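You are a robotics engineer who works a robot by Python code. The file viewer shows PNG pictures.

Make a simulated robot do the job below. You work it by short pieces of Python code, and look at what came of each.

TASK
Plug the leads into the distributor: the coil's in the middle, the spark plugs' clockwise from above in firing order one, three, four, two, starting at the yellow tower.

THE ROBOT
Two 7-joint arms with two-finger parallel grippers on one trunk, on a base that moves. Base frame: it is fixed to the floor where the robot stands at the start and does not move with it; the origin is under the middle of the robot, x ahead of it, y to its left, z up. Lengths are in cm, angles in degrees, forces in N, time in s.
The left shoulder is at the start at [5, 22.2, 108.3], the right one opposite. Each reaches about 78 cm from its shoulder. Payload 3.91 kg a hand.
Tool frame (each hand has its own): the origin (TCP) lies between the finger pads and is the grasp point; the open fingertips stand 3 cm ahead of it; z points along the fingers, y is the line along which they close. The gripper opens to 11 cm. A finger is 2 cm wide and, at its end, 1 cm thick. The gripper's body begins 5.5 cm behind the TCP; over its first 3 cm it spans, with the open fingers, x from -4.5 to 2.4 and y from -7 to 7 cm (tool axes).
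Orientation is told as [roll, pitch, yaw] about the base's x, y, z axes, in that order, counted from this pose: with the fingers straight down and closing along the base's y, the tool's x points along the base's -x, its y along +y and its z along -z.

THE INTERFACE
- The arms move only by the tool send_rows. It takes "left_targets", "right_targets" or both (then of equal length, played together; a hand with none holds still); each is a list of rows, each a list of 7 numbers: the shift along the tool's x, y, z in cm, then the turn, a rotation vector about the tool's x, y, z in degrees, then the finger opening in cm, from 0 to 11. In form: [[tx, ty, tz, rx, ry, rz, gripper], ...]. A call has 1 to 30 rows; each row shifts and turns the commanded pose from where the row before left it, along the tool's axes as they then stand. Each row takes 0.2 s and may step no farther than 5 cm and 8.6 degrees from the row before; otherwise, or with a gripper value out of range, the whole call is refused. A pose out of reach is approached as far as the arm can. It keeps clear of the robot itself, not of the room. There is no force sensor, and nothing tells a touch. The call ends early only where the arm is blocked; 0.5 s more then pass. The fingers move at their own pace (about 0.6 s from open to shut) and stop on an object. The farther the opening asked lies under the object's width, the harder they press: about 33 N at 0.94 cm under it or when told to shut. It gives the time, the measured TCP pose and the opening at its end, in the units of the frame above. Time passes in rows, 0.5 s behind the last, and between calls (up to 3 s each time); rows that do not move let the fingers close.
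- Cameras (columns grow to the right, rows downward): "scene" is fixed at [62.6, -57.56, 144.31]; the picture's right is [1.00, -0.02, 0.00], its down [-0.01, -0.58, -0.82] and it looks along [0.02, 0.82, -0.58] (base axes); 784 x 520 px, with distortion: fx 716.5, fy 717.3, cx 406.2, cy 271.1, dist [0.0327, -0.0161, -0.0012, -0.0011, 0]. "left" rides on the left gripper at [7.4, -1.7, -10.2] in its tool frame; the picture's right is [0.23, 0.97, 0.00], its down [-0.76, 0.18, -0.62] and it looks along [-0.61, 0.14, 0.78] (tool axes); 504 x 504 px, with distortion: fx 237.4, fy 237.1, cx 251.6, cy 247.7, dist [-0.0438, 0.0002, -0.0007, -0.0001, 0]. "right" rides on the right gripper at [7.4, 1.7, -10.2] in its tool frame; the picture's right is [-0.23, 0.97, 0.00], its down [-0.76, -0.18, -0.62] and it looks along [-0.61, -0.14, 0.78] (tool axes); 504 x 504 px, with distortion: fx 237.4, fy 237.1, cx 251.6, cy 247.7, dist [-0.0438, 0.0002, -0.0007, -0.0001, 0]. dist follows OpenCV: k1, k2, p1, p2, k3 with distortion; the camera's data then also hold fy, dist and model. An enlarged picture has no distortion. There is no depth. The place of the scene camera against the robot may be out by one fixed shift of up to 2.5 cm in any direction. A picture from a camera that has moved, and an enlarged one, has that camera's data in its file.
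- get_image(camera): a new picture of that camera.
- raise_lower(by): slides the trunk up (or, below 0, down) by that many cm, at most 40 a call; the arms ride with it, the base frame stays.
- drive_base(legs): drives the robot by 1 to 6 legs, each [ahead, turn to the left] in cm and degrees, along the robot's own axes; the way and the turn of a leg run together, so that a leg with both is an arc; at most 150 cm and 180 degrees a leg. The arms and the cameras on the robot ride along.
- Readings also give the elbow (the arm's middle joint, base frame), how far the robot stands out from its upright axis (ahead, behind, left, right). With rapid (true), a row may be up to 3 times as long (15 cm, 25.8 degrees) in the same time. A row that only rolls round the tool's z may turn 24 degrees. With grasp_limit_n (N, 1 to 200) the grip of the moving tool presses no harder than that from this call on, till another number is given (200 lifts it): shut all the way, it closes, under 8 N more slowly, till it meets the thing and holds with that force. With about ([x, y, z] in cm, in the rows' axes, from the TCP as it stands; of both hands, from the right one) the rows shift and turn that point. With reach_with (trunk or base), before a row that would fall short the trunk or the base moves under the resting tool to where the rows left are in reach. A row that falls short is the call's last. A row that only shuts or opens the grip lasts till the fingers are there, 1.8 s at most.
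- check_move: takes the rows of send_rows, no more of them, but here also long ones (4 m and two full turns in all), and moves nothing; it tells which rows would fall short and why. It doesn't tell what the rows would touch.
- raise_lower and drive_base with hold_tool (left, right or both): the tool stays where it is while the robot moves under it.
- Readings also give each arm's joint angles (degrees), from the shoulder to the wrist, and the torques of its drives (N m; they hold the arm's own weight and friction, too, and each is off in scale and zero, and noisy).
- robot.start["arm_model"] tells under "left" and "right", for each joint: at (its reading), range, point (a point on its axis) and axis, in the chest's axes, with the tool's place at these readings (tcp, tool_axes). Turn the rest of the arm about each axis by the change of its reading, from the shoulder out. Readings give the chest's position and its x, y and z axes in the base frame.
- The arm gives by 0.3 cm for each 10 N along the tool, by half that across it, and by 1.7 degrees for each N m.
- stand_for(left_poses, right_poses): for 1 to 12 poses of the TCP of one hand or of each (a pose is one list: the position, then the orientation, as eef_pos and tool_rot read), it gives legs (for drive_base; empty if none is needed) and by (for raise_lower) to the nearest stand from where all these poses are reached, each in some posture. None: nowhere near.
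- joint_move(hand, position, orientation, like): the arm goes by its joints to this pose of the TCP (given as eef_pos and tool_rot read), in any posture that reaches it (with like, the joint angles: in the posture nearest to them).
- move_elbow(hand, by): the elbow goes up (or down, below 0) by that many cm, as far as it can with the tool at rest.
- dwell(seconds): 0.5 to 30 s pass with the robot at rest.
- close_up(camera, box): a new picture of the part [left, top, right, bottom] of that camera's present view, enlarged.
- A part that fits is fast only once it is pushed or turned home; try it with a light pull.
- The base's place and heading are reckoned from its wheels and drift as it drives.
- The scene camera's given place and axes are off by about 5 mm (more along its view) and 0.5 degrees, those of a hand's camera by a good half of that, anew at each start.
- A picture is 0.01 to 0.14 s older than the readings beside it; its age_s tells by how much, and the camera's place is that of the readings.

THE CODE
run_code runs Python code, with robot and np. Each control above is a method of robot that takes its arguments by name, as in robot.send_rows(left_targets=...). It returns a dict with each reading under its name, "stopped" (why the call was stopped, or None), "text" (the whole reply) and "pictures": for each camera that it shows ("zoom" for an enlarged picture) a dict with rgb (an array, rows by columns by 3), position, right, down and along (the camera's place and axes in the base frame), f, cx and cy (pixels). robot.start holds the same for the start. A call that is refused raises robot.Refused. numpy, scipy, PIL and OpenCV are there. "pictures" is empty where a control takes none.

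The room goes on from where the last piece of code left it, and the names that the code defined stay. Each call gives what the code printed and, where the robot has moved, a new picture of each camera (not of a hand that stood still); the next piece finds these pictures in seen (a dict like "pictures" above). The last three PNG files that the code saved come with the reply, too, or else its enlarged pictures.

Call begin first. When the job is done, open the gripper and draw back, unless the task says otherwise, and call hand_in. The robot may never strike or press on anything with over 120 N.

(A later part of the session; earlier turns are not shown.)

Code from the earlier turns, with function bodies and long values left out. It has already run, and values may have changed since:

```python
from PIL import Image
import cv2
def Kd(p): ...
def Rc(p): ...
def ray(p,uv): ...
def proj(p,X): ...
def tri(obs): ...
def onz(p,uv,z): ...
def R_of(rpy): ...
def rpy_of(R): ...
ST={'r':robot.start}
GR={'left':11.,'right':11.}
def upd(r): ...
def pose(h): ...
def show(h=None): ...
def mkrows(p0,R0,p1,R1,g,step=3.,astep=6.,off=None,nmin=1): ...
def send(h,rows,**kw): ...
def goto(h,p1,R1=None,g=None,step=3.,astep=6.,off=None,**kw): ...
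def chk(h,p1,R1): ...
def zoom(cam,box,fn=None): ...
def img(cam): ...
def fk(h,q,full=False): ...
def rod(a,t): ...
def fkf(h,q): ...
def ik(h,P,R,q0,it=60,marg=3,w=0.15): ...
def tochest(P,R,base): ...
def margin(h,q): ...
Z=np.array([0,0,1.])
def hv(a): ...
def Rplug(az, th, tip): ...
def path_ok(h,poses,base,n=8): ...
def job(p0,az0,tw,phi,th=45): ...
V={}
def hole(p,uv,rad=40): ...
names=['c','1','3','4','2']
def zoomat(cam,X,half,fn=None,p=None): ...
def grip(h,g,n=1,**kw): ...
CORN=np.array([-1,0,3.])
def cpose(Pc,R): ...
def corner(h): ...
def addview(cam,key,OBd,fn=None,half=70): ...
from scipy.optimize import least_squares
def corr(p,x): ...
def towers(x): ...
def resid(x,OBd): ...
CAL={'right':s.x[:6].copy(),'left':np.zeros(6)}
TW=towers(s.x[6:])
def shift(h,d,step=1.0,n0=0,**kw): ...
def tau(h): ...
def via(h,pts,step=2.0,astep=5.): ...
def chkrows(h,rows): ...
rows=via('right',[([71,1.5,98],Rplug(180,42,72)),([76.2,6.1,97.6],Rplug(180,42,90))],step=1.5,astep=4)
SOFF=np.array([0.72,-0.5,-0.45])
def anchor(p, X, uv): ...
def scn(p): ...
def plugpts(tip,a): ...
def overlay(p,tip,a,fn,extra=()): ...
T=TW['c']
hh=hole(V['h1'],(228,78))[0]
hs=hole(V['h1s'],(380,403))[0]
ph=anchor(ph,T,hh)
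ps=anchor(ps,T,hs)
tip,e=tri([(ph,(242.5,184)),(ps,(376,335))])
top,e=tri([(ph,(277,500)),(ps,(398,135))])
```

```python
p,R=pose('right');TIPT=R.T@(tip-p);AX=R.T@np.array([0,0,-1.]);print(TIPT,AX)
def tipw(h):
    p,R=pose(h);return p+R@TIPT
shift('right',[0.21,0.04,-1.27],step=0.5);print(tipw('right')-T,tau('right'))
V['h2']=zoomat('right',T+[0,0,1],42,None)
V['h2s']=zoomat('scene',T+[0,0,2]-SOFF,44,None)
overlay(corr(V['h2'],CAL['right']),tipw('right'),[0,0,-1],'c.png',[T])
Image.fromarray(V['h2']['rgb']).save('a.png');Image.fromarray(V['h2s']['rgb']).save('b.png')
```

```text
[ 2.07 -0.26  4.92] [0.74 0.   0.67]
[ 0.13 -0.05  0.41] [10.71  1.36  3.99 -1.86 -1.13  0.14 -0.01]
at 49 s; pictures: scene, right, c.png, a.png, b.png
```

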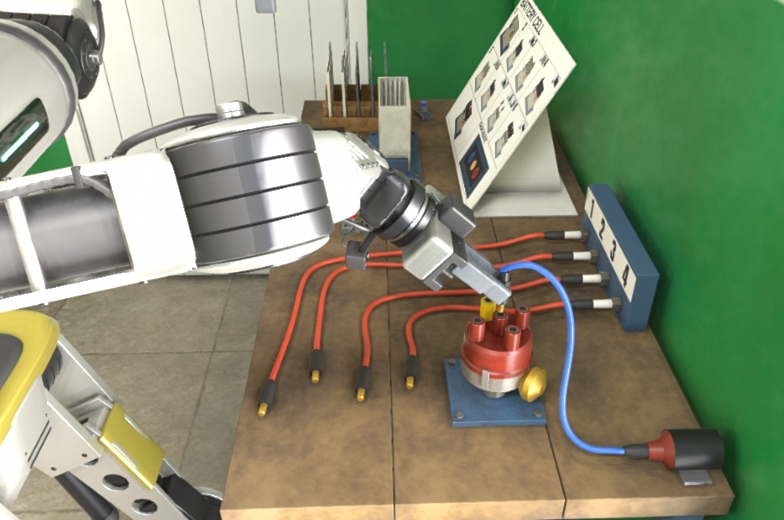

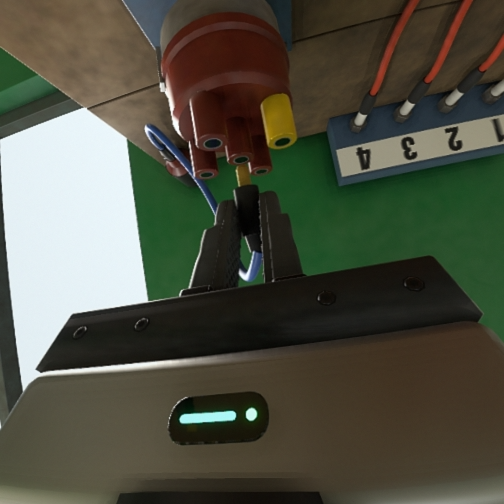

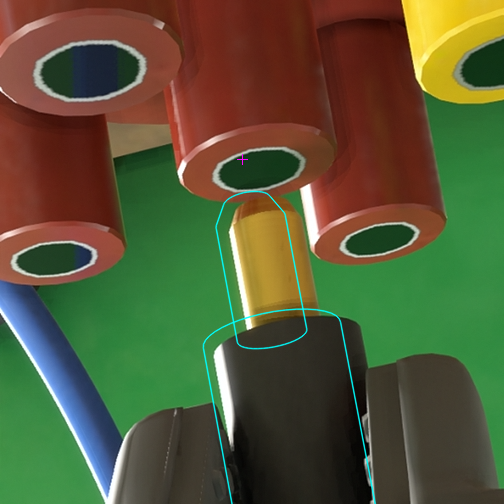

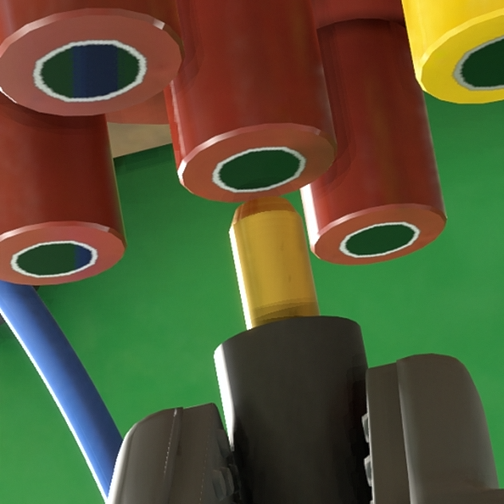

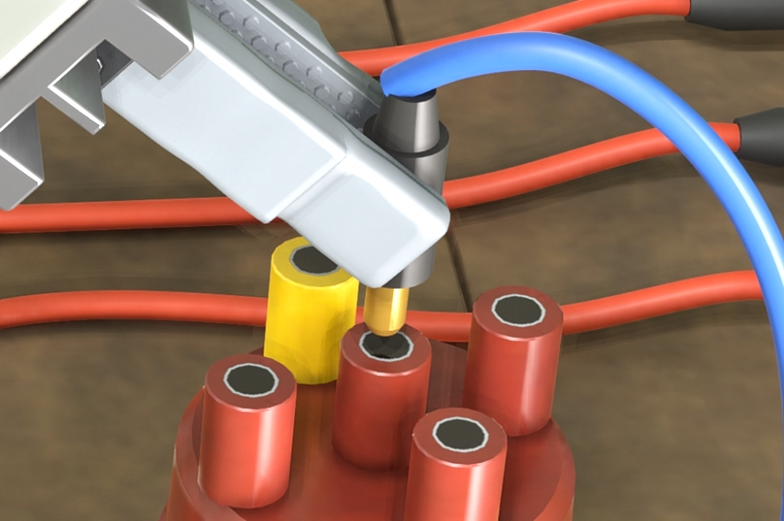

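```python
def force(h,t0,pt):
    r=ST['r'];q=np.array(r[h+'_joint angles']);P,R,pts,axs=fkf(h,q)
    CA=np.array(r['chest axes']).T;X=P+R@pt
    J=np.cross(axs,(X-pts)/100.)
    w=1/np.array([.3,.7,.3,.2,.1,.08,.08])
    F_,*_=np.linalg.lstsq(J*w[:,None],(tau(h)-t0)*w,rcond=None);return CA@F_
t0=tau('right');c00=tipw('right')
shift('right',[0.04,0.03,-0.3]);print(tipw('right')-c00,force('right',t0,TIPT))
for i in range(6):
    shift('right',[0,0,-0.3]);f=force('right',t0,TIPT);print(tipw('right')-c00,f,ST['r']['right_tool_rot'],tau('right'))
    if np.linalg.norm(f)>9:break
V['h3']=zoomat('right',T+[0,0,1],42,'a.png')
V['h3s']=zoomat('scene',T+[0,0,2]-SOFF,44,'b.png')
```

```text
[-0.08 -0.02 -0.23] [-0.25  0.06  0.07]
[-0.07  0.08 -0.45] [ 0.67  0.17 -0.61] [-0.1, -47.9, 0.0] [10.45  1.68  4.   -2.01 -1.16  0.11 -0.02]
[ 0.08  0.01 -0.85] [ 0.4   0.76 -1.78] [-0.2, -48.0, 0.0] [ 9.93  0.86  3.83 -1.73 -0.94 -0.1   0.03]
[ 0.02  0.02 -0.82] [-0.47  0.38 -3.01] [-0.1, -48.2, 0.0] [ 9.1   0.57  3.56 -1.4  -0.55 -0.12  0.02]
[ 0.11  0.05 -1.15] [-0.49  0.13 -2.94] [-0.1, -48.2, 0.1] [ 9.53  0.88  3.43 -1.61 -0.39 -0.12 -0.05]
[ 0.06 -0.01 -1.34] [-0.3   0.21 -5.15] [-0.1, -48.4, 0.1] [ 8.18  0.47  2.99 -1.29 -0.18 -0.2   0.02]
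[ 0.06 -0.01 -1.36] [-0.08  0.34 -7.81] [0.0, -48.5, 0.1] [ 7.16 -0.11  2.42 -1.22  0.32 -0.39  0.05]
at 53 s; pictures: scene, right, a.png, b.png
```

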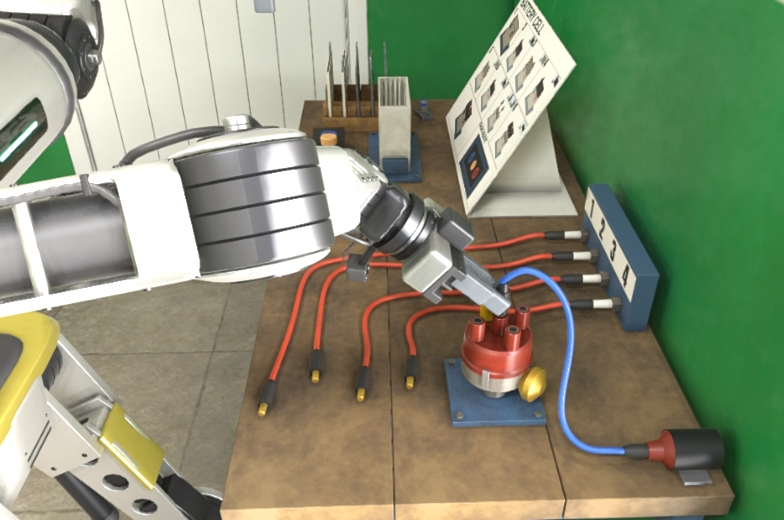

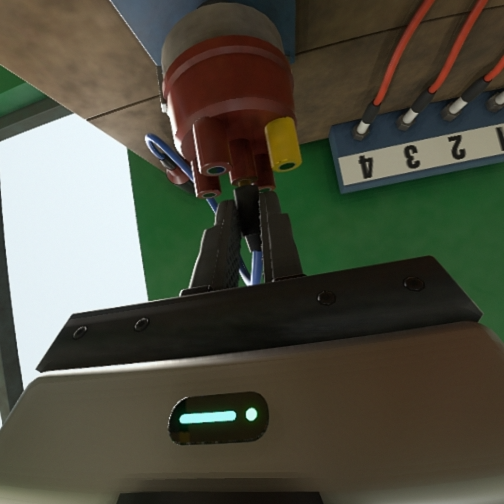

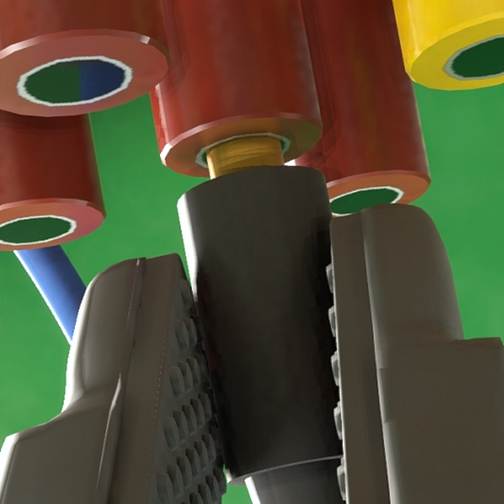

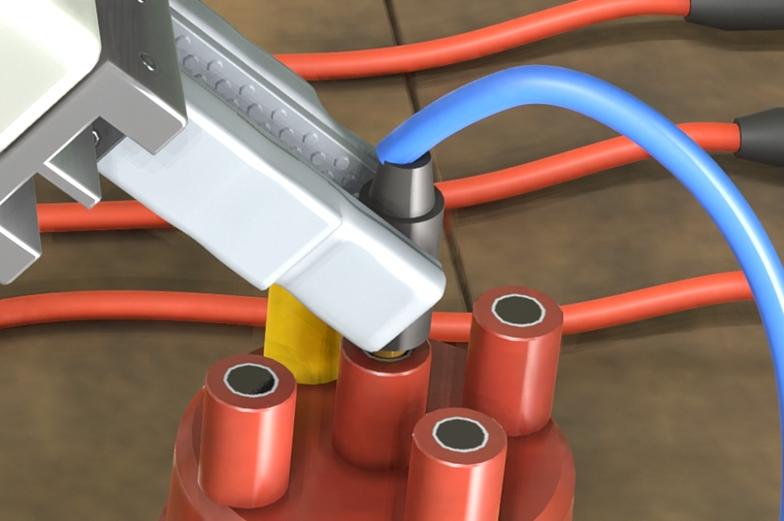

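```python
for i in range(8):
    shift('right',[0,0,-0.25]);f=force('right',t0,TIPT);d=tipw('right')-c00;print(d,f,ST['r']['right_tool_rot'],ST['r']['right_finger_gap'])
    if np.linalg.norm(f)>20 or d[2]<-2.0:break
V['h3']=zoomat('right',T+[0,0,1],42,'a.png')
V['h3s']=zoomat('scene',T+[0,0,2]-SOFF,44,'b.png')
```

```text
[-0.02  0.02 -1.75] [-0.61  0.44 -8.1 ] [0.0, -48.5, 0.1] 1.44
[ 0.04 -0.04 -1.91] [-0.46  0.7  -8.87] [0.0, -48.7, -0.1] 1.44
[ 0.04 -0.04 -1.91] [  0.23   0.77 -12.39] [0.0, -48.9, -0.1] 1.44
[ 0.04 -0.04 -1.91] [  0.27   0.99 -16.45] [0.1, -49.1, -0.3] 1.44
[ 0.04 -0.04 -1.92] [ -0.07   0.85 -19.16] [0.1, -49.2, -0.3] 1.44
[ 0.07 -0.02 -1.8 ] [ -2.1    0.79 -22.69] [0.2, -49.8, -0.3] 1.44
at 55 s; pictures: scene, right, a.png, b.png
```

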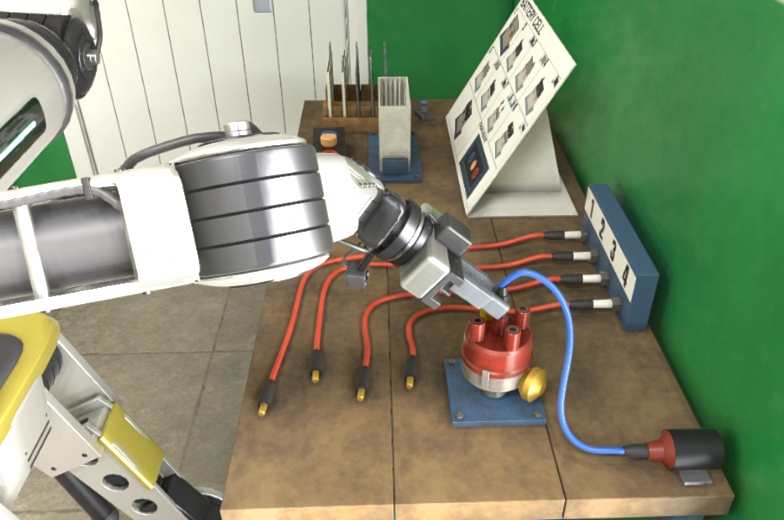

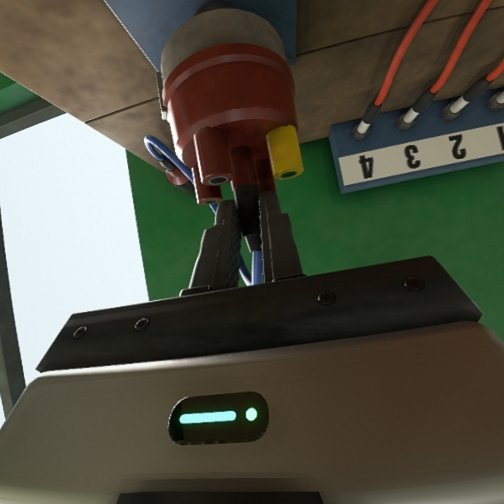

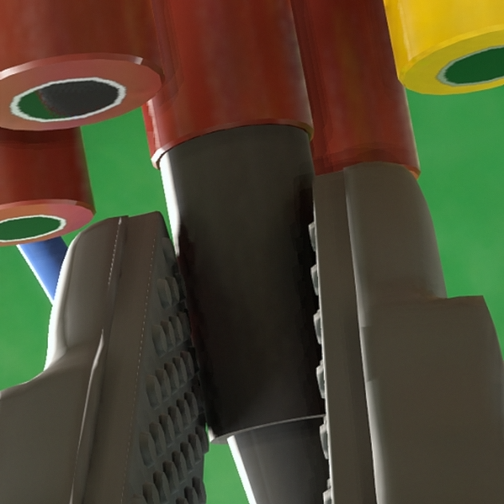

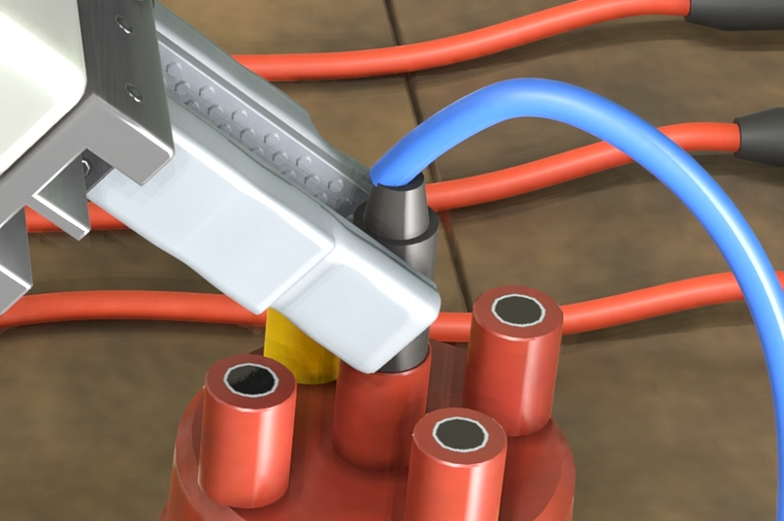

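```python
shift('right',[0,0,1.2],step=0.4);print(tipw('right')-c00,force('right',t0,TIPT))
for i in range(7):
    shift('right',[0,0,0.15]);f=force('right',t0,TIPT);d=tipw('right')-c00;print(d,f,ST['r']['right_tool_rot'])
    if f[2]>3.5 or d[2]>-1.7:break
V['h4']=zoomat('right',T+[0,0,1],42,'a.png')
```

```text
[ 0.06 -0.03 -1.89] [-1.31  0.45 -5.99]
[ 0.05 -0.04 -1.89] [-1.77  0.17 -3.27] [0.1, -48.5, 0.1]
[ 0.05 -0.04 -1.88] [-2.58 -0.09  0.08] [0.1, -48.2, 0.2]
[ 0.05 -0.04 -1.88] [-2.19 -0.17  2.  ] [0.1, -48.0, 0.2]
[ 0.04 -0.07 -1.88] [-1.02  0.14  3.88] [0.1, -47.8, 0.2]
at 58 s; pictures: scene, a.png
```

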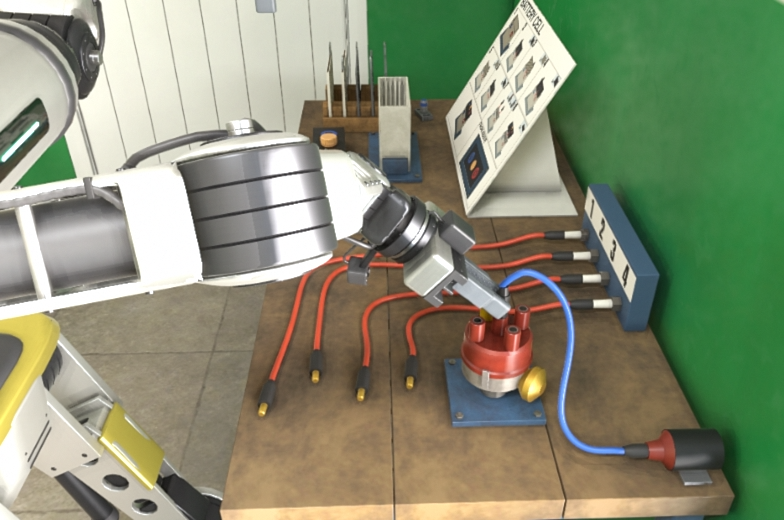

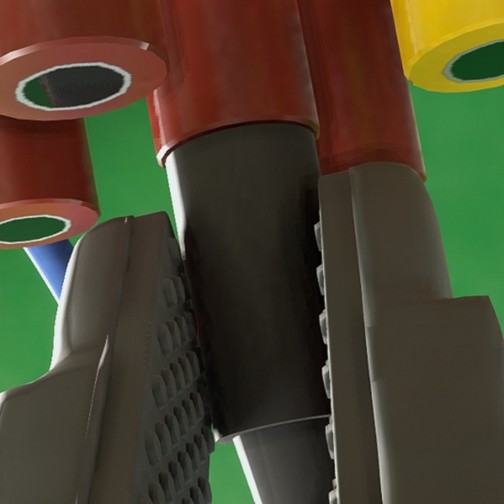

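```python
shift('right',[0,0,-0.3]);print(force('right',t0,TIPT))
grip('right',2.5,3)
p,R=pose('right');shift('right',-R[:,2]*4,step=1);shift('right',[-4,0,3],step=2);show('right')
V['k1']=zoomat('scene',T+[3,0,1]-SOFF,110,'a.png')
V['k2']=zoomat('right',T+[0,0,1],90,'b.png')
```

```text
[-0.76 -0.12  0.1 ]
right [66.47, 6.1, 101.11] [0.1, -47.9, 0.1] gap 2.53 q [108.4, -0.1, -111.1, 104.4, -124.5, 79.4, -66.6] elb [54.3, -20.25, 125.24] tau [9.39, 2.31, 4.29, -1.95, -0.74, 0.17, -0.08]
t 61.7 base [20.99, -0.42, 0.0] chest [20.69, -0.04, 116.54] out [48.7, 29.3, 52.1, 29.3]
at 62 s; pictures: scene, right, a.png, b.png
```

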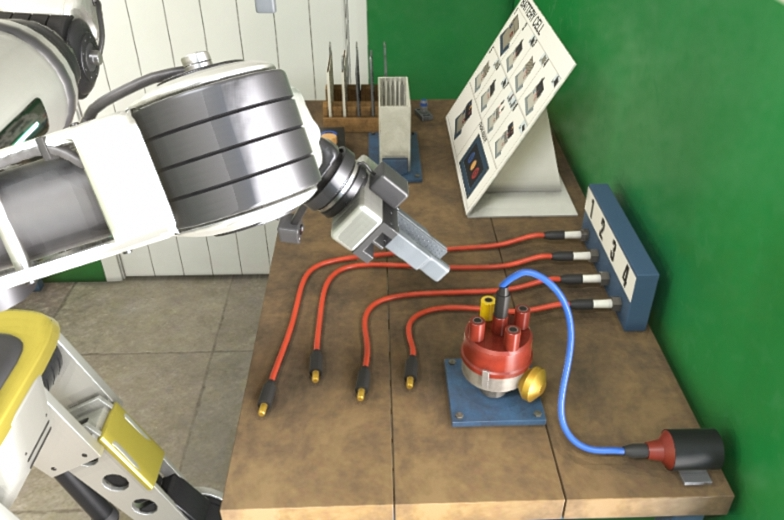

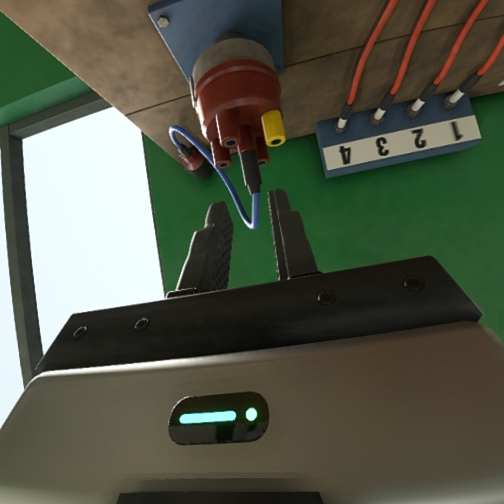

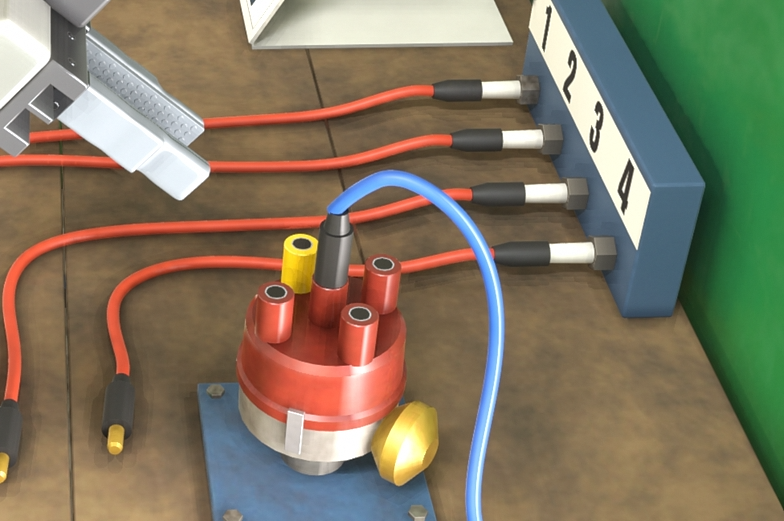

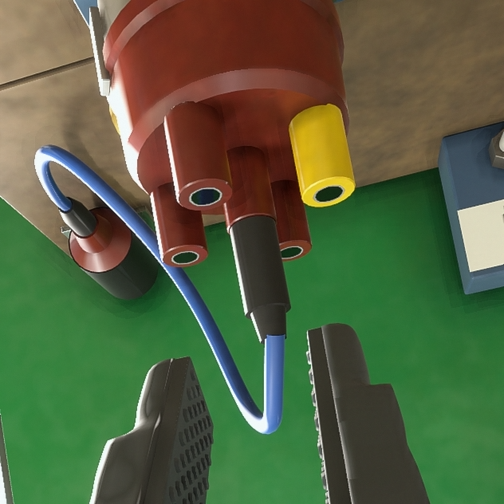

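```python
goto('right',[55,-2,108],[0,-25,0])
print(chk('right',[40,-30,104],[0,-10,0]))
goto('right',[40,-30,104],[0,-10,0]);show('right')
base=(20.7,-0.1,0,116.5)
def job2(p0,az0,T,phi,th=45,n=13):
    out=[];p0=np.array(p0,float);T=np.array(T)+[0,0,2]
    for s in np.linspace(0,1,n):
        R=Rplug(az0+(phi-az0)*s,th,90*s);P=p0+(T-p0)*s+Z*8*np.sin(np.pi*s);out.append((cpose(P,R),R))
    return out
def jobroll(p0,az0,T,phi,sg,th=45,n=19):
    out=[];p0=np.array(p0,float);T=np.array(T)+[0,0,2]
    for s in np.linspace(0,1,n):
        R=Rplug(az0+(phi-180-az0)*s,th,0)@rod([0,0,1],sg*np.pi*s);P=p0+(T-p0)*s+Z*8*np.sin(np.pi*s);out.append((cpose(P,R),R))
    return out
J={'4':job2([64.9,10,80.1],-90,TW['4'],-159),'1a':job2([47.3,6,80.1],-95,TW['1'],-159),'1b':job2([47.3,6,80.1],-95,TW['1'],-200),'2':job2([52.7,11,80.1],-90,TW['2'],-150),
   '3+':jobroll([58.7,8.3,80.1],-90,TW['3'],80,1),'3-':jobroll([58.7,8.3,80.1],-90,TW['3'],80,-1)}
for zz in (110,116.5,123):
  for k,j in J.items():
    b=path_ok('left',j,base[:3]+(zz,),14)
    print(zz,k,b and (round(b[0]),b[1].round(),b[2].round()))
for k in('3+','3-'):
    R=J[k][9][1];print(k,'cable end dir mid',-(R@np.array([.707,0,.707])))
```

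```text
right hand would fall short: row 2, 3, 4, 5 (row 2: joint 4 at its end (1 is at the shoulder); short by 1.2 cm and 0.0 degrees; the last pose is in reach with the trunk moved by -15.0 cm; with reach_with the robot looks for a place from which the rows are in reach)
right [49.7, -12.07, 106.45] [-0.2, -19.5, 0.1] gap 2.53 q [118.4, 41.5, -93.8, 143.9, -84.4, 86.0, -78.0] elb [46.66, -40.53, 127.41] tau [6.91, -1.88, 3.07, -2.31, -0.32, 0.05, 0.04]
t 64.7 base [21.0, -0.41, 0.0] chest [20.76, -0.13, 116.39] out [34.5, 29.3, 52.0, 46.4]
110 4 (24, array([  94.,   47., -123.,   98.,  -38.,   35.,  -78.]), array([ 112.,    5., -118.,   92., -112.,   78.,  -67.]))
110 1a (10, array([ 44.,  61., -73., 134., -98.,  48., -35.]), array([ 110.,   17., -114.,  105., -120.,   83.,  -67.]))
110 1b (10, array([ 13.,  48., -38., 134.,  76., -69., 140.]), array([ 92.,  43., -95., 116.,  51., -62.,  64.]))
110 2 (18, array([ 53.,  68., -79., 125.,  98., -44., 132.]), array([ 109.,    6., -112.,   97.,   67.,  -91.,  122.]))
110 3+ (25, array([  93.,   53., -121.,  113.,  124.,  -28.,  119.]), array([ 78.,  21., -61.,  46., 108., -90., -76.]))
110 3- (30, array([ 27.,  43., -37., 113., -96.,  72., -47.]), array([ 83.,  23., -73.,  46., -61.,  85., 102.]))
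116.5 4 (26, array([ 63.,  48., -90.,  90., 116., -44., 110.]), array([  97.,    7., -112.,   91.,   53.,  -83.,  113.]))
116.5 1a (19, array([  58.,   58., -100.,  125.,   80.,  -31.,  141.]), array([  98.,   18., -113.,  103.,   49.,  -85.,  115.]))
116.5 1b (15, array([ 17.,  52., -53., 125.,  74., -54., 134.]), array([ 83.,  43., -97., 114.,  39., -58.,  67.]))
116.5 2 (19, array([  85.,   58., -128.,  117.,  -62.,   19.,  -67.]), array([ 105.,    2., -121.,   96., -116.,   84.,  -52.]))
116.5 3+ (24, array([  9.,  19., -14., 105.,  64., -91., 116.]), array([ 69.,  18., -51.,  43.,  97., -89., -81.]))
116.5 3- (36, array([  75.,   51., -111.,  105.,  -64.,   28.,  -64.]), array([ 85.,  22., -96.,  43., -42.,  76.,  91.]))
123 4 (27, array([ 44.,  41., -71.,  80., -75.,  51., -75.]), array([  90.,    4., -118.,   86., -132.,   79.,  -62.]))
123 1a (20, array([ 30.,  53., -77., 114.,  78., -38., 128.]), array([  83.,   18., -109.,   99.,   37.,  -86.,  114.]))
123 1b (14, array([  3.,  42., -42., 114.,  70., -58., 120.]), array([ 71.,  41., -94., 109.,  29., -55.,  68.]))
123 2 (25, array([ 48.,  58., -94., 107., -78.,  29., -67.]), array([  93.,    2., -121.,   91., -126.,   85.,  -50.]))
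123 3+ (29, array([ 19.,  37., -43.,  95.,  80., -61., 114.]), array([ 65.,  14., -51.,  34.,  96., -86., -90.]))
123 3- (32, array([ 45.,  48., -82.,  95., -79.,  39., -66.]), array([ 74.,  18., -84.,  34., -53.,  77.,  86.]))
3+ cable end dir mid [0.75 0.44 0.5 ]
3- cable end dir mid [-0.66  0.56  0.5 ]
at 65 s; pictures: scene, right
```

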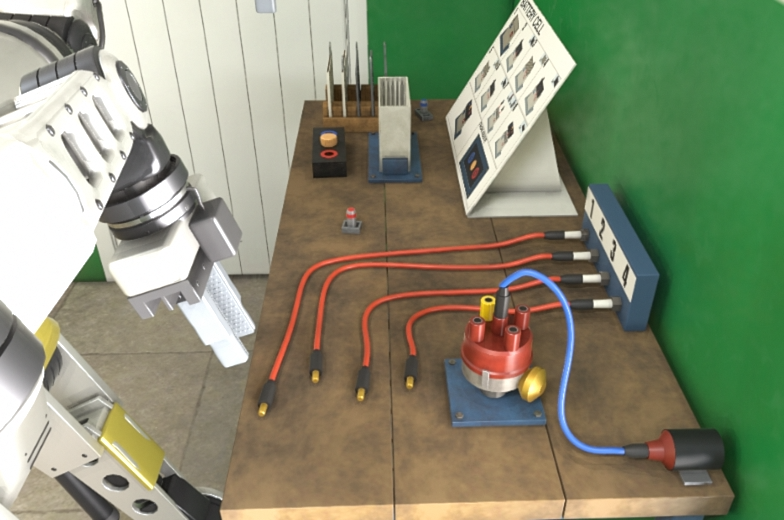

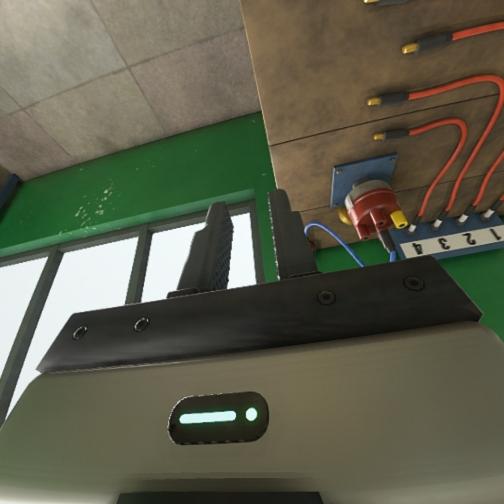

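```python
print(chk('right',[52,-22,96],[0,-10,0]))
goto('right',[52,-22,97],[0,-10,0])
t=chk('right',[46,-36,82],[0,0,0]);print(t)
if 'every' in t: goto('right',[46,-36,82],[0,0,0])
show('right')
Ri=Rplug(180,45,90);P=cpose(TW['c']+[-5,0,9],Ri)
print(chk('left',[58,18,112],[0,-15,0]))
GR['left']=3.6
goto('left',[58,18,112],[0,-15,0]);show('left')
print(chk('left',P,Ri))
```

```text
right hand would fall short: row 1, 2 (row 1: joint 4 at its end (1 is at the shoulder); short by 6.1 cm and 3.0 degrees; another posture of the arm reaches the last pose; with reach_with the robot looks for a place from which the rows are in reach)
right hand would fall short: row 1, 2, 3, 4, 5 (row 1: joint 4 at its end (1 is at the shoulder); short by 6.4 cm and 3.0 degrees; another posture of the arm reaches the last pose; with reach_with the robot looks for a place from which the rows are in reach)
right [50.13, -12.67, 105.76] [-0.1, -18.4, 0.1] gap 2.53 q [117.3, 43.3, -94.8, 143.7, -85.2, 85.7, -80.1] elb [46.42, -41.18, 126.7] tau [6.42, -1.62, 3.15, -2.01, -0.46, -0.08, 0.01]
t 65.1 base [20.99, -0.42, 0.0] chest [20.66, -0.1, 116.33] out [34.5, 29.3, 52.0, 47.3]
every row is in reach
left [58.02, 18.12, 111.97] [0.0, -14.8, 0.3] gap 3.64 q [-26.2, 137.2, 46.4, 124.0, -63.5, 67.8, -117.5] elb [37.08, 41.23, 136.4] tau [10.53, 2.07, 4.07, -2.6, -0.31, -0.31, -0.05]
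t 66.9 base [20.99, -0.42, 0.0] chest [20.8, -0.09, 116.56] out [40.2, 29.3, 48.5, 47.2]
left hand would fall short: row 3 (row 3: joint 1, 2 at its end (1 is at the shoulder); short by 4.4 cm and 7.0 degrees; another posture of the arm reaches the last pose; with reach_with the robot looks for a place from which the rows are in reach)
at 67 s; pictures: scene, right, left
```

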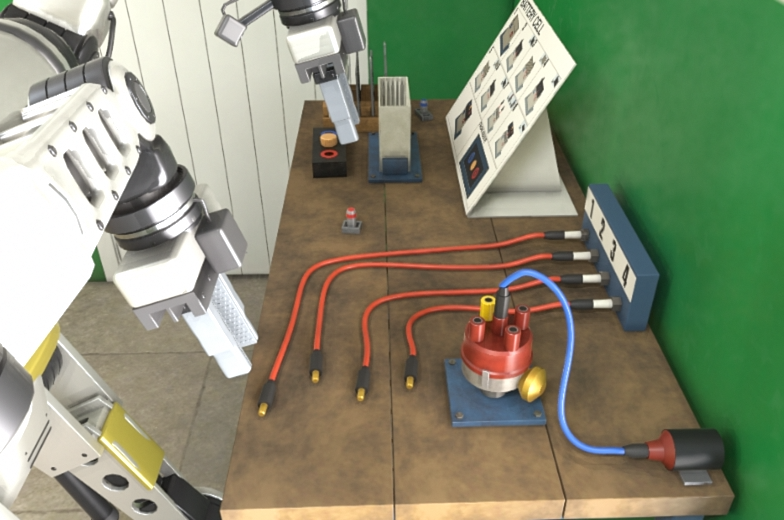

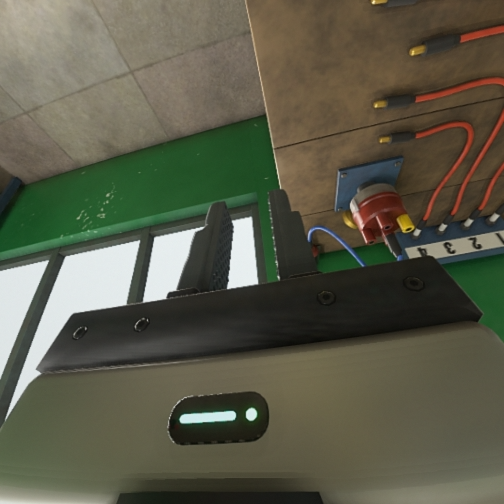

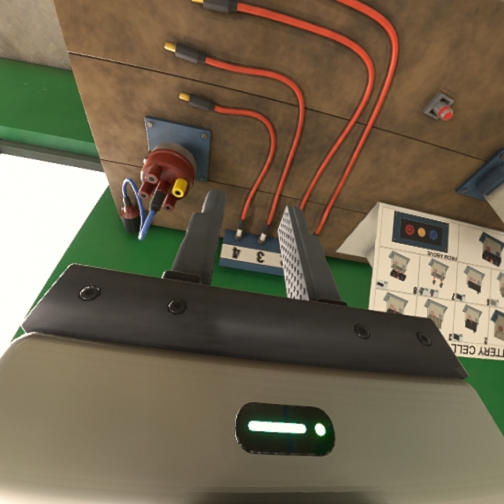

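```python
def safe(h,P,R,**kw):
    t=chk(h,P,R)
    if 'every' in t: goto(h,P,R,**kw);return True
    print('NOT MOVED',t);return False
for P,R in [([59,-15,104],[0,-15,0]),([60,-27,97],[0,-10,0]),([50,-40,86],[0,0,0])]:
    if not safe('right',P,R):break
show('right')
def basenow():
    r=ST['r'];c=r['chest position'];ax=r['chest axes'][0];return (c[0],c[1],np.degrees(np.arctan2(ax[1],ax[0])),c[2])
def w_fk(h,q):
    b=basenow();Rz=rod([0,0,1],np.radians(b[2]));P,R,pts,_=fkf(h,q);o=np.array([b[0],b[1],b[3]]);return Rz@P+o,Rz@R,pts@Rz.T+o
q0=np.array(ST['r']['left_joint angles'])
Pt,Rt=np.array([58,18,110.]),R_of([0,-15,0])
q1,e=ik('left',*tochest(Pt,Rt,basenow()),[110,50,-100,120,-70,80,-110]);print(q1,e)
for s in np.linspace(0,1,9):
    P,R,pts=w_fk('left',q0+(q1-q0)*s);print(P,pts[3],pts[5])
```

```text
right [50.0, -39.94, 85.97] [-0.1, 0.1, 0.0] gap 2.53 q [89.2, 92.5, -114.2, 121.2, -103.6, 68.8, -148.7] elb [25.99, -52.25, 115.83] tau [4.44, -0.44, 4.04, 0.21, -0.06, 0.01, 0.04]
t 71.6 base [20.99, -0.42, 0.0] chest [20.81, 0.01, 116.66] out [40.3, 29.3, 48.6, 58.1]
[ 120.39   53.12  -98.09  126.43  -80.06   88.01 -107.53] 0.00011158194199745133
[ 58.21  18.34 111.85] [ 37.16  41.44 136.46] [ 53.35  18.37 130.22]
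[ 58.25  27.26 114.43] [ 30.13  45.57 134.73] [ 51.94  26.81 132.35]
[ 56.8   32.91 114.37] [ 25.33  48.81 130.2 ] [ 49.81  33.63 132.03]
[ 55.97  34.51 112.42] [ 23.81  50.98 124.4 ] [ 48.8   37.55 129.75]
[ 56.39  32.39 110.29] [ 25.71  51.96 119.18] [ 49.67  37.97 127.16]
[ 57.34  27.85 109.15] [ 30.19  51.74 116.21] [ 51.72  35.07 125.8 ]
[ 57.86  22.75 109.01] [ 35.68  50.38 116.5 ] [ 53.49  29.79 126.11]
[ 57.86  18.99 109.31] [ 40.38  48.03 120.11] [ 53.91  23.57 127.32]
[ 58.  18. 110.] [ 42.72  44.86 126.25] [ 53.07  18.   128.35]
at 72 s; pictures: scene, right
```

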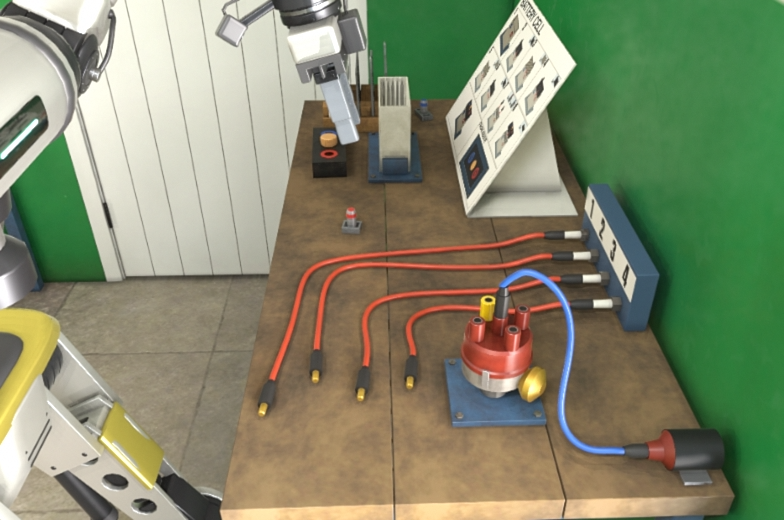

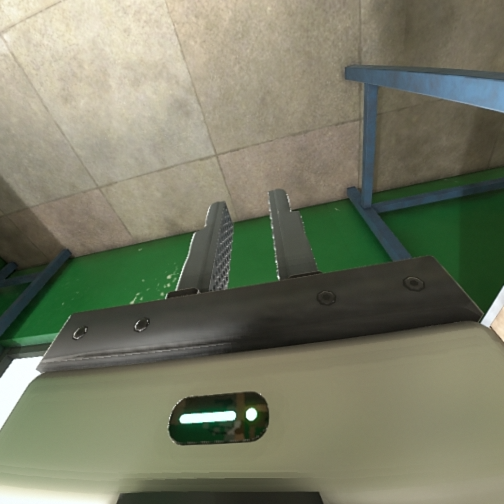

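```python
r=upd(robot.joint_move(hand='left',position=[58,18,110],orientation=[0,-15,0],like=[float(x) for x in q1]));show('left')
OL={n:[] for n in names}
VL={}
for key,Pc_,R_,fn in [('l1',TW['c']+[-5,-1,8],Rplug(195,45,90),'a.png'),('l2',TW['c']+[-4,4,8],Rplug(140,45,90),'b.png'),('l3',TW['c']+[0,4,12],R_of([0,0,0]),'c.png')]:
    if safe('left',cpose(Pc_,R_),R_,off=CORN):
        VL[key]=zoomat('left',TW['c'],62,fn);show('left')
        print(key,{n:proj(VL[key],TW[n]).round() for n in names})
```

```text
left [57.89, 17.96, 110.01] [-0.1, -15.1, 0.1] gap 3.64 q [120.8, 53.3, -98.5, 126.4, -80.0, 87.8, -107.7] elb [42.65, 44.6, 126.32] tau [13.08, -2.61, 5.11, -1.52, -0.34, -0.1, 0.02]
t 76.8 base [20.99, -0.42, 0.0] chest [20.68, -0.02, 116.63] out [40.1, 29.3, 51.1, 58.1]
left [67.91, 4.31, 101.55] [0.6, -44.8, 14.5] gap 3.64 q [108.2, 14.4, -111.3, 111.2, -121.2, 86.0, -64.0] elb [53.7, 27.81, 125.33] tau [17.46, 0.72, 5.62, -0.91, -0.74, 0.08, -0.04]
t 78.6 base [20.99, -0.42, 0.0] chest [20.65, 0.0, 116.63] out [50.6, 29.3, 33.8, 58.1]
l1 {'c': array([251., 258.]), '1': array([374., 280.]), '3': array([244., 316.]), '4': array([126., 236.]), '2': array([260., 182.])}
left [69.13, 11.84, 101.6] [0.1, -45.4, -40.2] gap 3.64 q [117.1, 49.0, -125.6, 118.6, -113.3, 30.4, -135.2] elb [44.58, 43.75, 125.05] tau [14.49, -2.28, 6.36, -1.07, -0.36, -0.48, 0.02]
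t 81.0 base [20.99, -0.42, 0.0] chest [20.73, -0.12, 116.4] out [52.5, 29.3, 50.6, 58.2]
l2 {'c': array([251., 256.]), '1': array([334., 214.]), '3': array([339., 307.]), '4': array([184., 291.]), '2': array([149., 197.])}
left [75.0, 10.06, 107.29] [-0.1, 0.2, 0.2] gap 3.64 q [115.7, 14.7, -117.7, 64.4, -58.4, 84.0, -138.1] elb [52.08, 28.14, 127.99] tau [21.23, 0.32, 4.6, -1.97, -0.1, -0.18, 0.02]
t 83.4 base [20.99, -0.42, 0.0] chest [20.73, -0.1, 116.4] out [59.1, 29.3, 35.5, 58.1]
l3 {'c': array([255., 259.]), '1': array([363., 245.]), '3': array([278., 365.]), '4': array([148., 273.]), '2': array([228., 137.])}
at 83 s; pictures: scene, left, a.png, b.png, c.png
```

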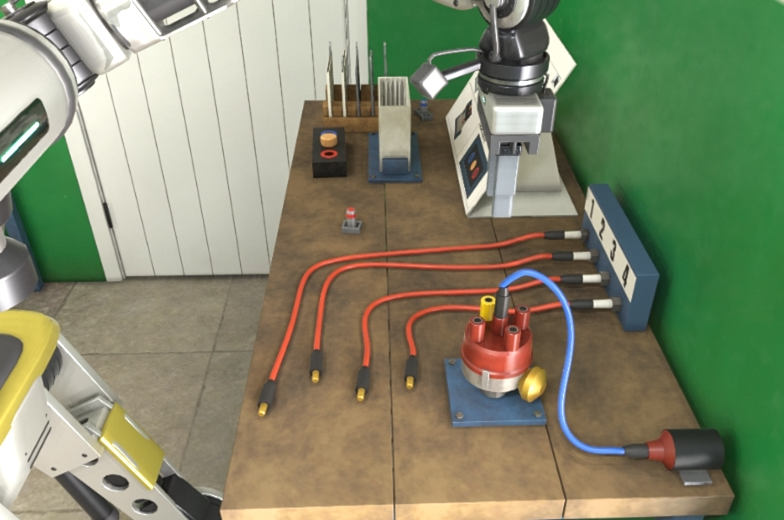

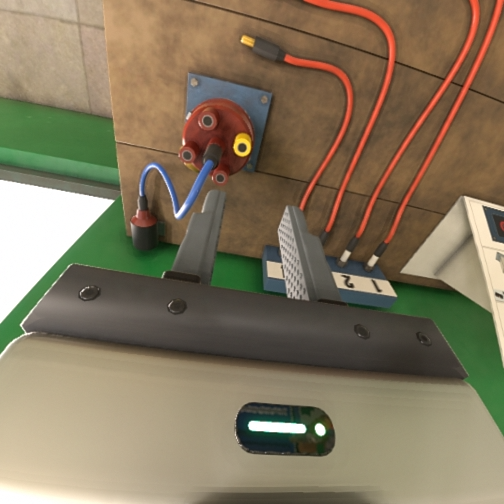

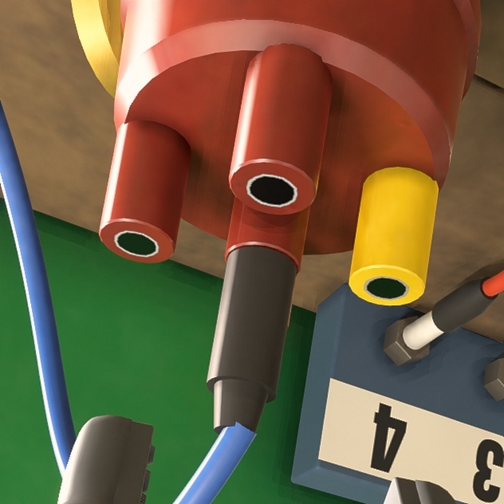

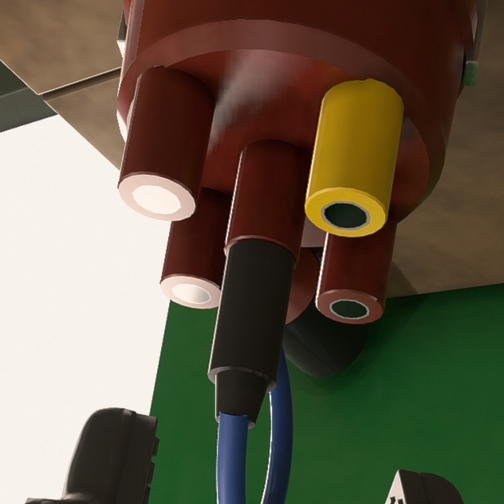

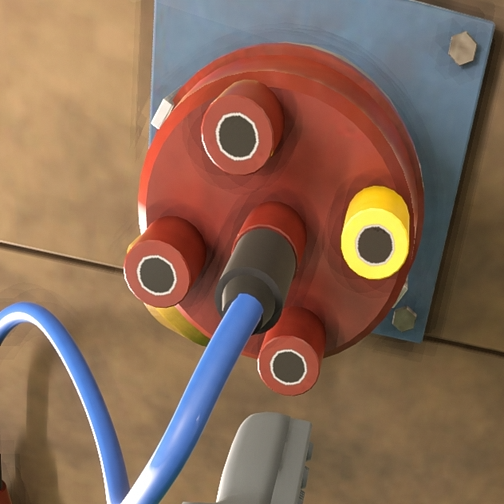

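```python
for key,d in [('l1',{'1':(385,287),'4':(137,243),'2':(271.5,190.5)}),('l2',{'1':(347,215),'3':(349.5,307.5),'4':(192.5,292),'2':(157,199)}),('l3',{'1':(374.5,244),'3':(288.5,366.5),'4':(156,274),'2':(237,135)})]:
    for n,uv in d.items(): OL[n].append((VL[key],np.array(uv,float)))
def residL(x):
    out=[]
    for n in names:
        for p,uv in OL[n]:
            q=corr(p,x);X=TW[n]+x[6:9];d=np.linalg.norm(X-q['position']);out+=list((proj(q,X)-uv)*d/p['f']/0.05)
    return np.r_[out,x[:3]/0.2,x[3:6]/0.3,x[6:9]/0.15]
s=least_squares(residL,np.zeros(9));print(s.x,np.sqrt(np.mean(s.fun[:-9]**2))*0.05)
CAL['left']=s.x[:6].copy();LOFF=s.x[6:9].copy()
Lf=corr(seen['left'],CAL['left']);Sf=scn(seen['scene'])
def trace(pa,A,pb,B):
    B=np.array(B,float);t=np.linspace(0,len(B)-1,200);Bs=np.c_[np.interp(t,range(len(B)),B[:,0]),np.interp(t,range(len(B)),B[:,1])];out=[]
    for i,a in enumerate(A):
        c=[tri([(pa,a),(pb,b)]) for b in Bs];k=int(np.argmin([x[1][0] for x in c]));out.append(c[k][0]);print(a,Bs[k].round(),c[k][0],c[k][1])
    return np.array(out)
trace(Sf,[(510,278),(520,272),(535,274),(550,284),(562,300),(570,325)],Lf,[(210,162),(197,183),(187,205),(181,215),(176,208),(171,190),(163,172),(154,165)])
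for n,a,b in [('4tip',(410,386),(241,39)),('4end',(412,356),(284,57))]: print(n,*tri([(Sf,a),(Lf,b)]),onz(Lf,b,80.8),onz(Sf,a,80.8))
```

```text
[-0.05 -0.03  0.12 -0.16 -0.09  0.07 -0.01  0.23  0.18] 0.017470118067926196
(510, 278) [161. 170.] [75.64  2.97 99.52] [0.0, 0.0]
(520, 272) [170. 187.] [76.8   3.75 99.73] [0.0, 0.0]
(535, 274) [187. 204.] [78.75  5.03 98.52] [0.01, 0.01]
(550, 284) [179. 213.] [80.32  4.22 97.74] [0.0, 0.0]
(562, 300) [181. 215.] [81.83  3.98 95.71] [0.0, 0.0]
(570, 325) [176. 209.] [82.83  2.88 93.06] [0.0, 0.0]
4tip [65.32  6.49 80.55] [0.08, 0.08] [65.42  6.49 80.8 ] [65.23  6.24 80.8 ]
4end [65.78 12.03 80.52] [0.13, 0.13] [65.92 11.99 80.8 ] [65.64 11.74 80.8 ]
at 83 s; pictures: none, as the robot has not moved
```

```python
Rg=Rplug(-95.7,45,0);Pc=np.array([65.65,10.0,80.2]);print(rpy_of(Rg))
ok=safe('left',cpose([65,10,104],Rplug(-140,20,0)),Rplug(-140,20,0),off=CORN)
ok=ok and safe('left',cpose(Pc+[0,0,18],Rg),Rg,off=CORN)
ok=ok and safe('left',cpose(Pc+[0,0,4.5],Rg),Rg,off=CORN,step=2)
show('left');print(corner('left'))
VL['g1']=zoomat('left',Pc+[0,0,2],60,'a.png')
VL['g1s']=zoomat('scene',Pc+[0,0,3]-SOFF,55,'b.png')
```

```text
[ 0.  45.  84.3]
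left [65.66, 11.24, 87.75] [0.3, 44.9, 84.1] gap 3.64 q [92.1, 42.7, -122.9, 90.0, -32.3, 40.7, -88.0] elb [48.71, 40.97, 115.97] tau [16.93, -0.95, 6.02, -0.34, 0.36, -0.18, -0.04]
t 89.3 base [20.99, -0.42, 0.0] chest [20.71, -0.03, 116.42] out [51.5, 29.3, 48.5, 58.2]
[65.5   9.84 84.92]
at 89 s; pictures: scene, left, a.png, b.png
```

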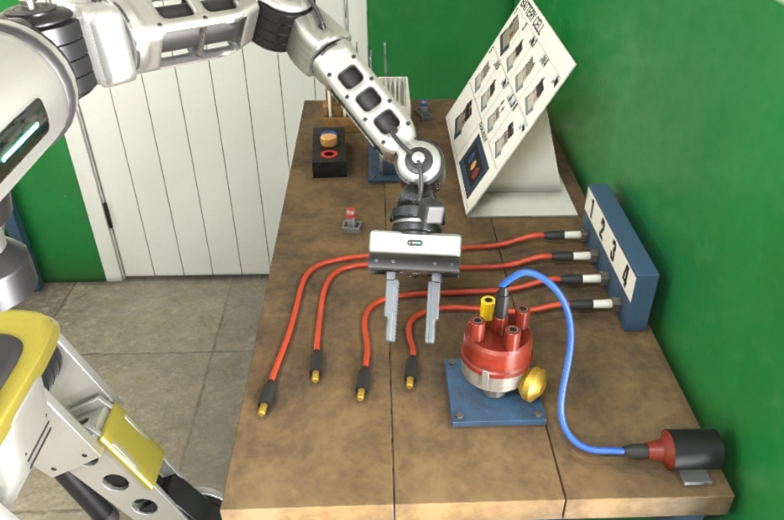

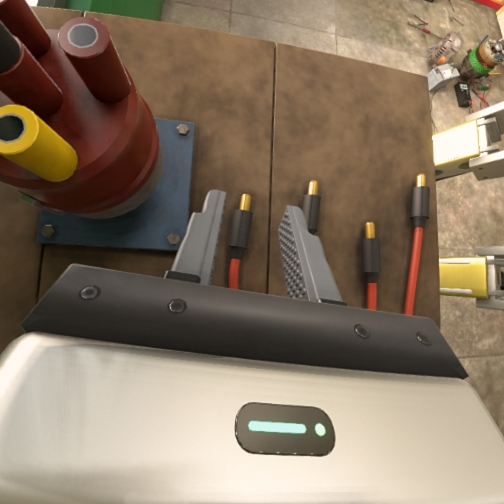

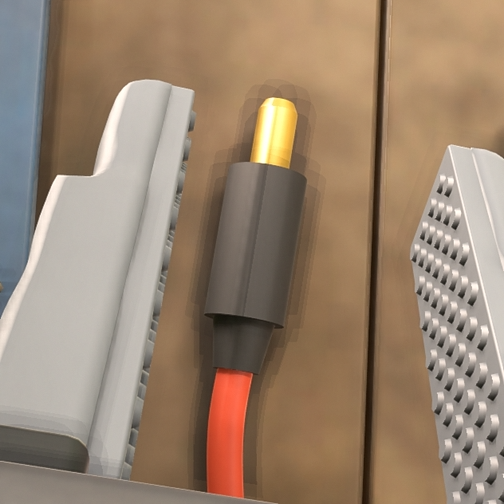

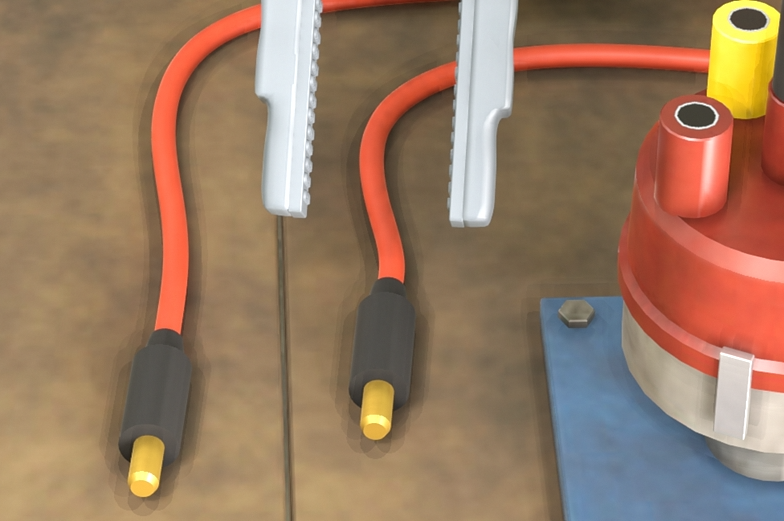

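```python
def plug_on_table(p,base_uv,sh_uv,z=80.9):
    b=onz(p,base_uv,z);s_=onz(p,sh_uv,z);a=(b-s_)/np.linalg.norm(b-s_)
    print('base',b,'len',np.linalg.norm(b-s_),'az',np.degrees(np.arctan2(a[1],a[0])));return b,a
b,a=plug_on_table(corr(VL['g1'],CAL['left']),(266.5,173),(244,321.5))
p,R=pose('left');print([proj(corr(VL['g1'],CAL['left']),p+R@np.array([x,s_*1.82,3])).round() for s_ in(-1,1) for x in (1,-1)])
def touch_down(h,b,a,sc=2.0,th=45,z0=80.8):
    Rg=Rplug(np.degrees(np.arctan2(a[1],a[0])),th,0);Pc=b-a*sc;Pc[2]=z0+0.8
    goto(h,cpose(Pc,Rg),Rg,off=CORN,step=1);Pc[2]=z0
    goto(h,cpose(Pc,Rg),Rg,off=CORN,step=1);t0=tau(h);print(corner(h),Pc)
    for i in range(8):
        shift(h,[0,0,-0.15]);f=force(h,t0,CORN);print(corner(h),f)
        if f[2]<-1.5:break
    return t0
t0=touch_down('left',b,a)
VL['g2']=zoomat('left',b-a*1.5,55,'a.png')
VL['g2s']=zoomat('scene',b-a*1.5-SOFF,44,'b.png')
```

```text
base [65.38  8.14 80.9 ] len 3.0312244511084794 az -94.99657183932271
[array([191.,  76.]), array([171., 193.]), array([433., 128.]), array([395., 237.])]
[65.56 10.14 80.71] [65.55 10.14 80.8 ]
[65.55 10.03 80.57] [ 0.3  -0.32 -0.73]
[65.52 10.06 80.38] [ 0.32 -0.32 -0.61]
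[65.49 10.08 80.31] [ 0.38 -0.24 -0.48]
[65.49 10.01 80.09] [ 0.26 -0.31 -0.61]
[65.59 10.03 80.11] [ 0.64 -1.03 -3.1 ]
at 94 s; pictures: scene, left, a.png, b.png
```

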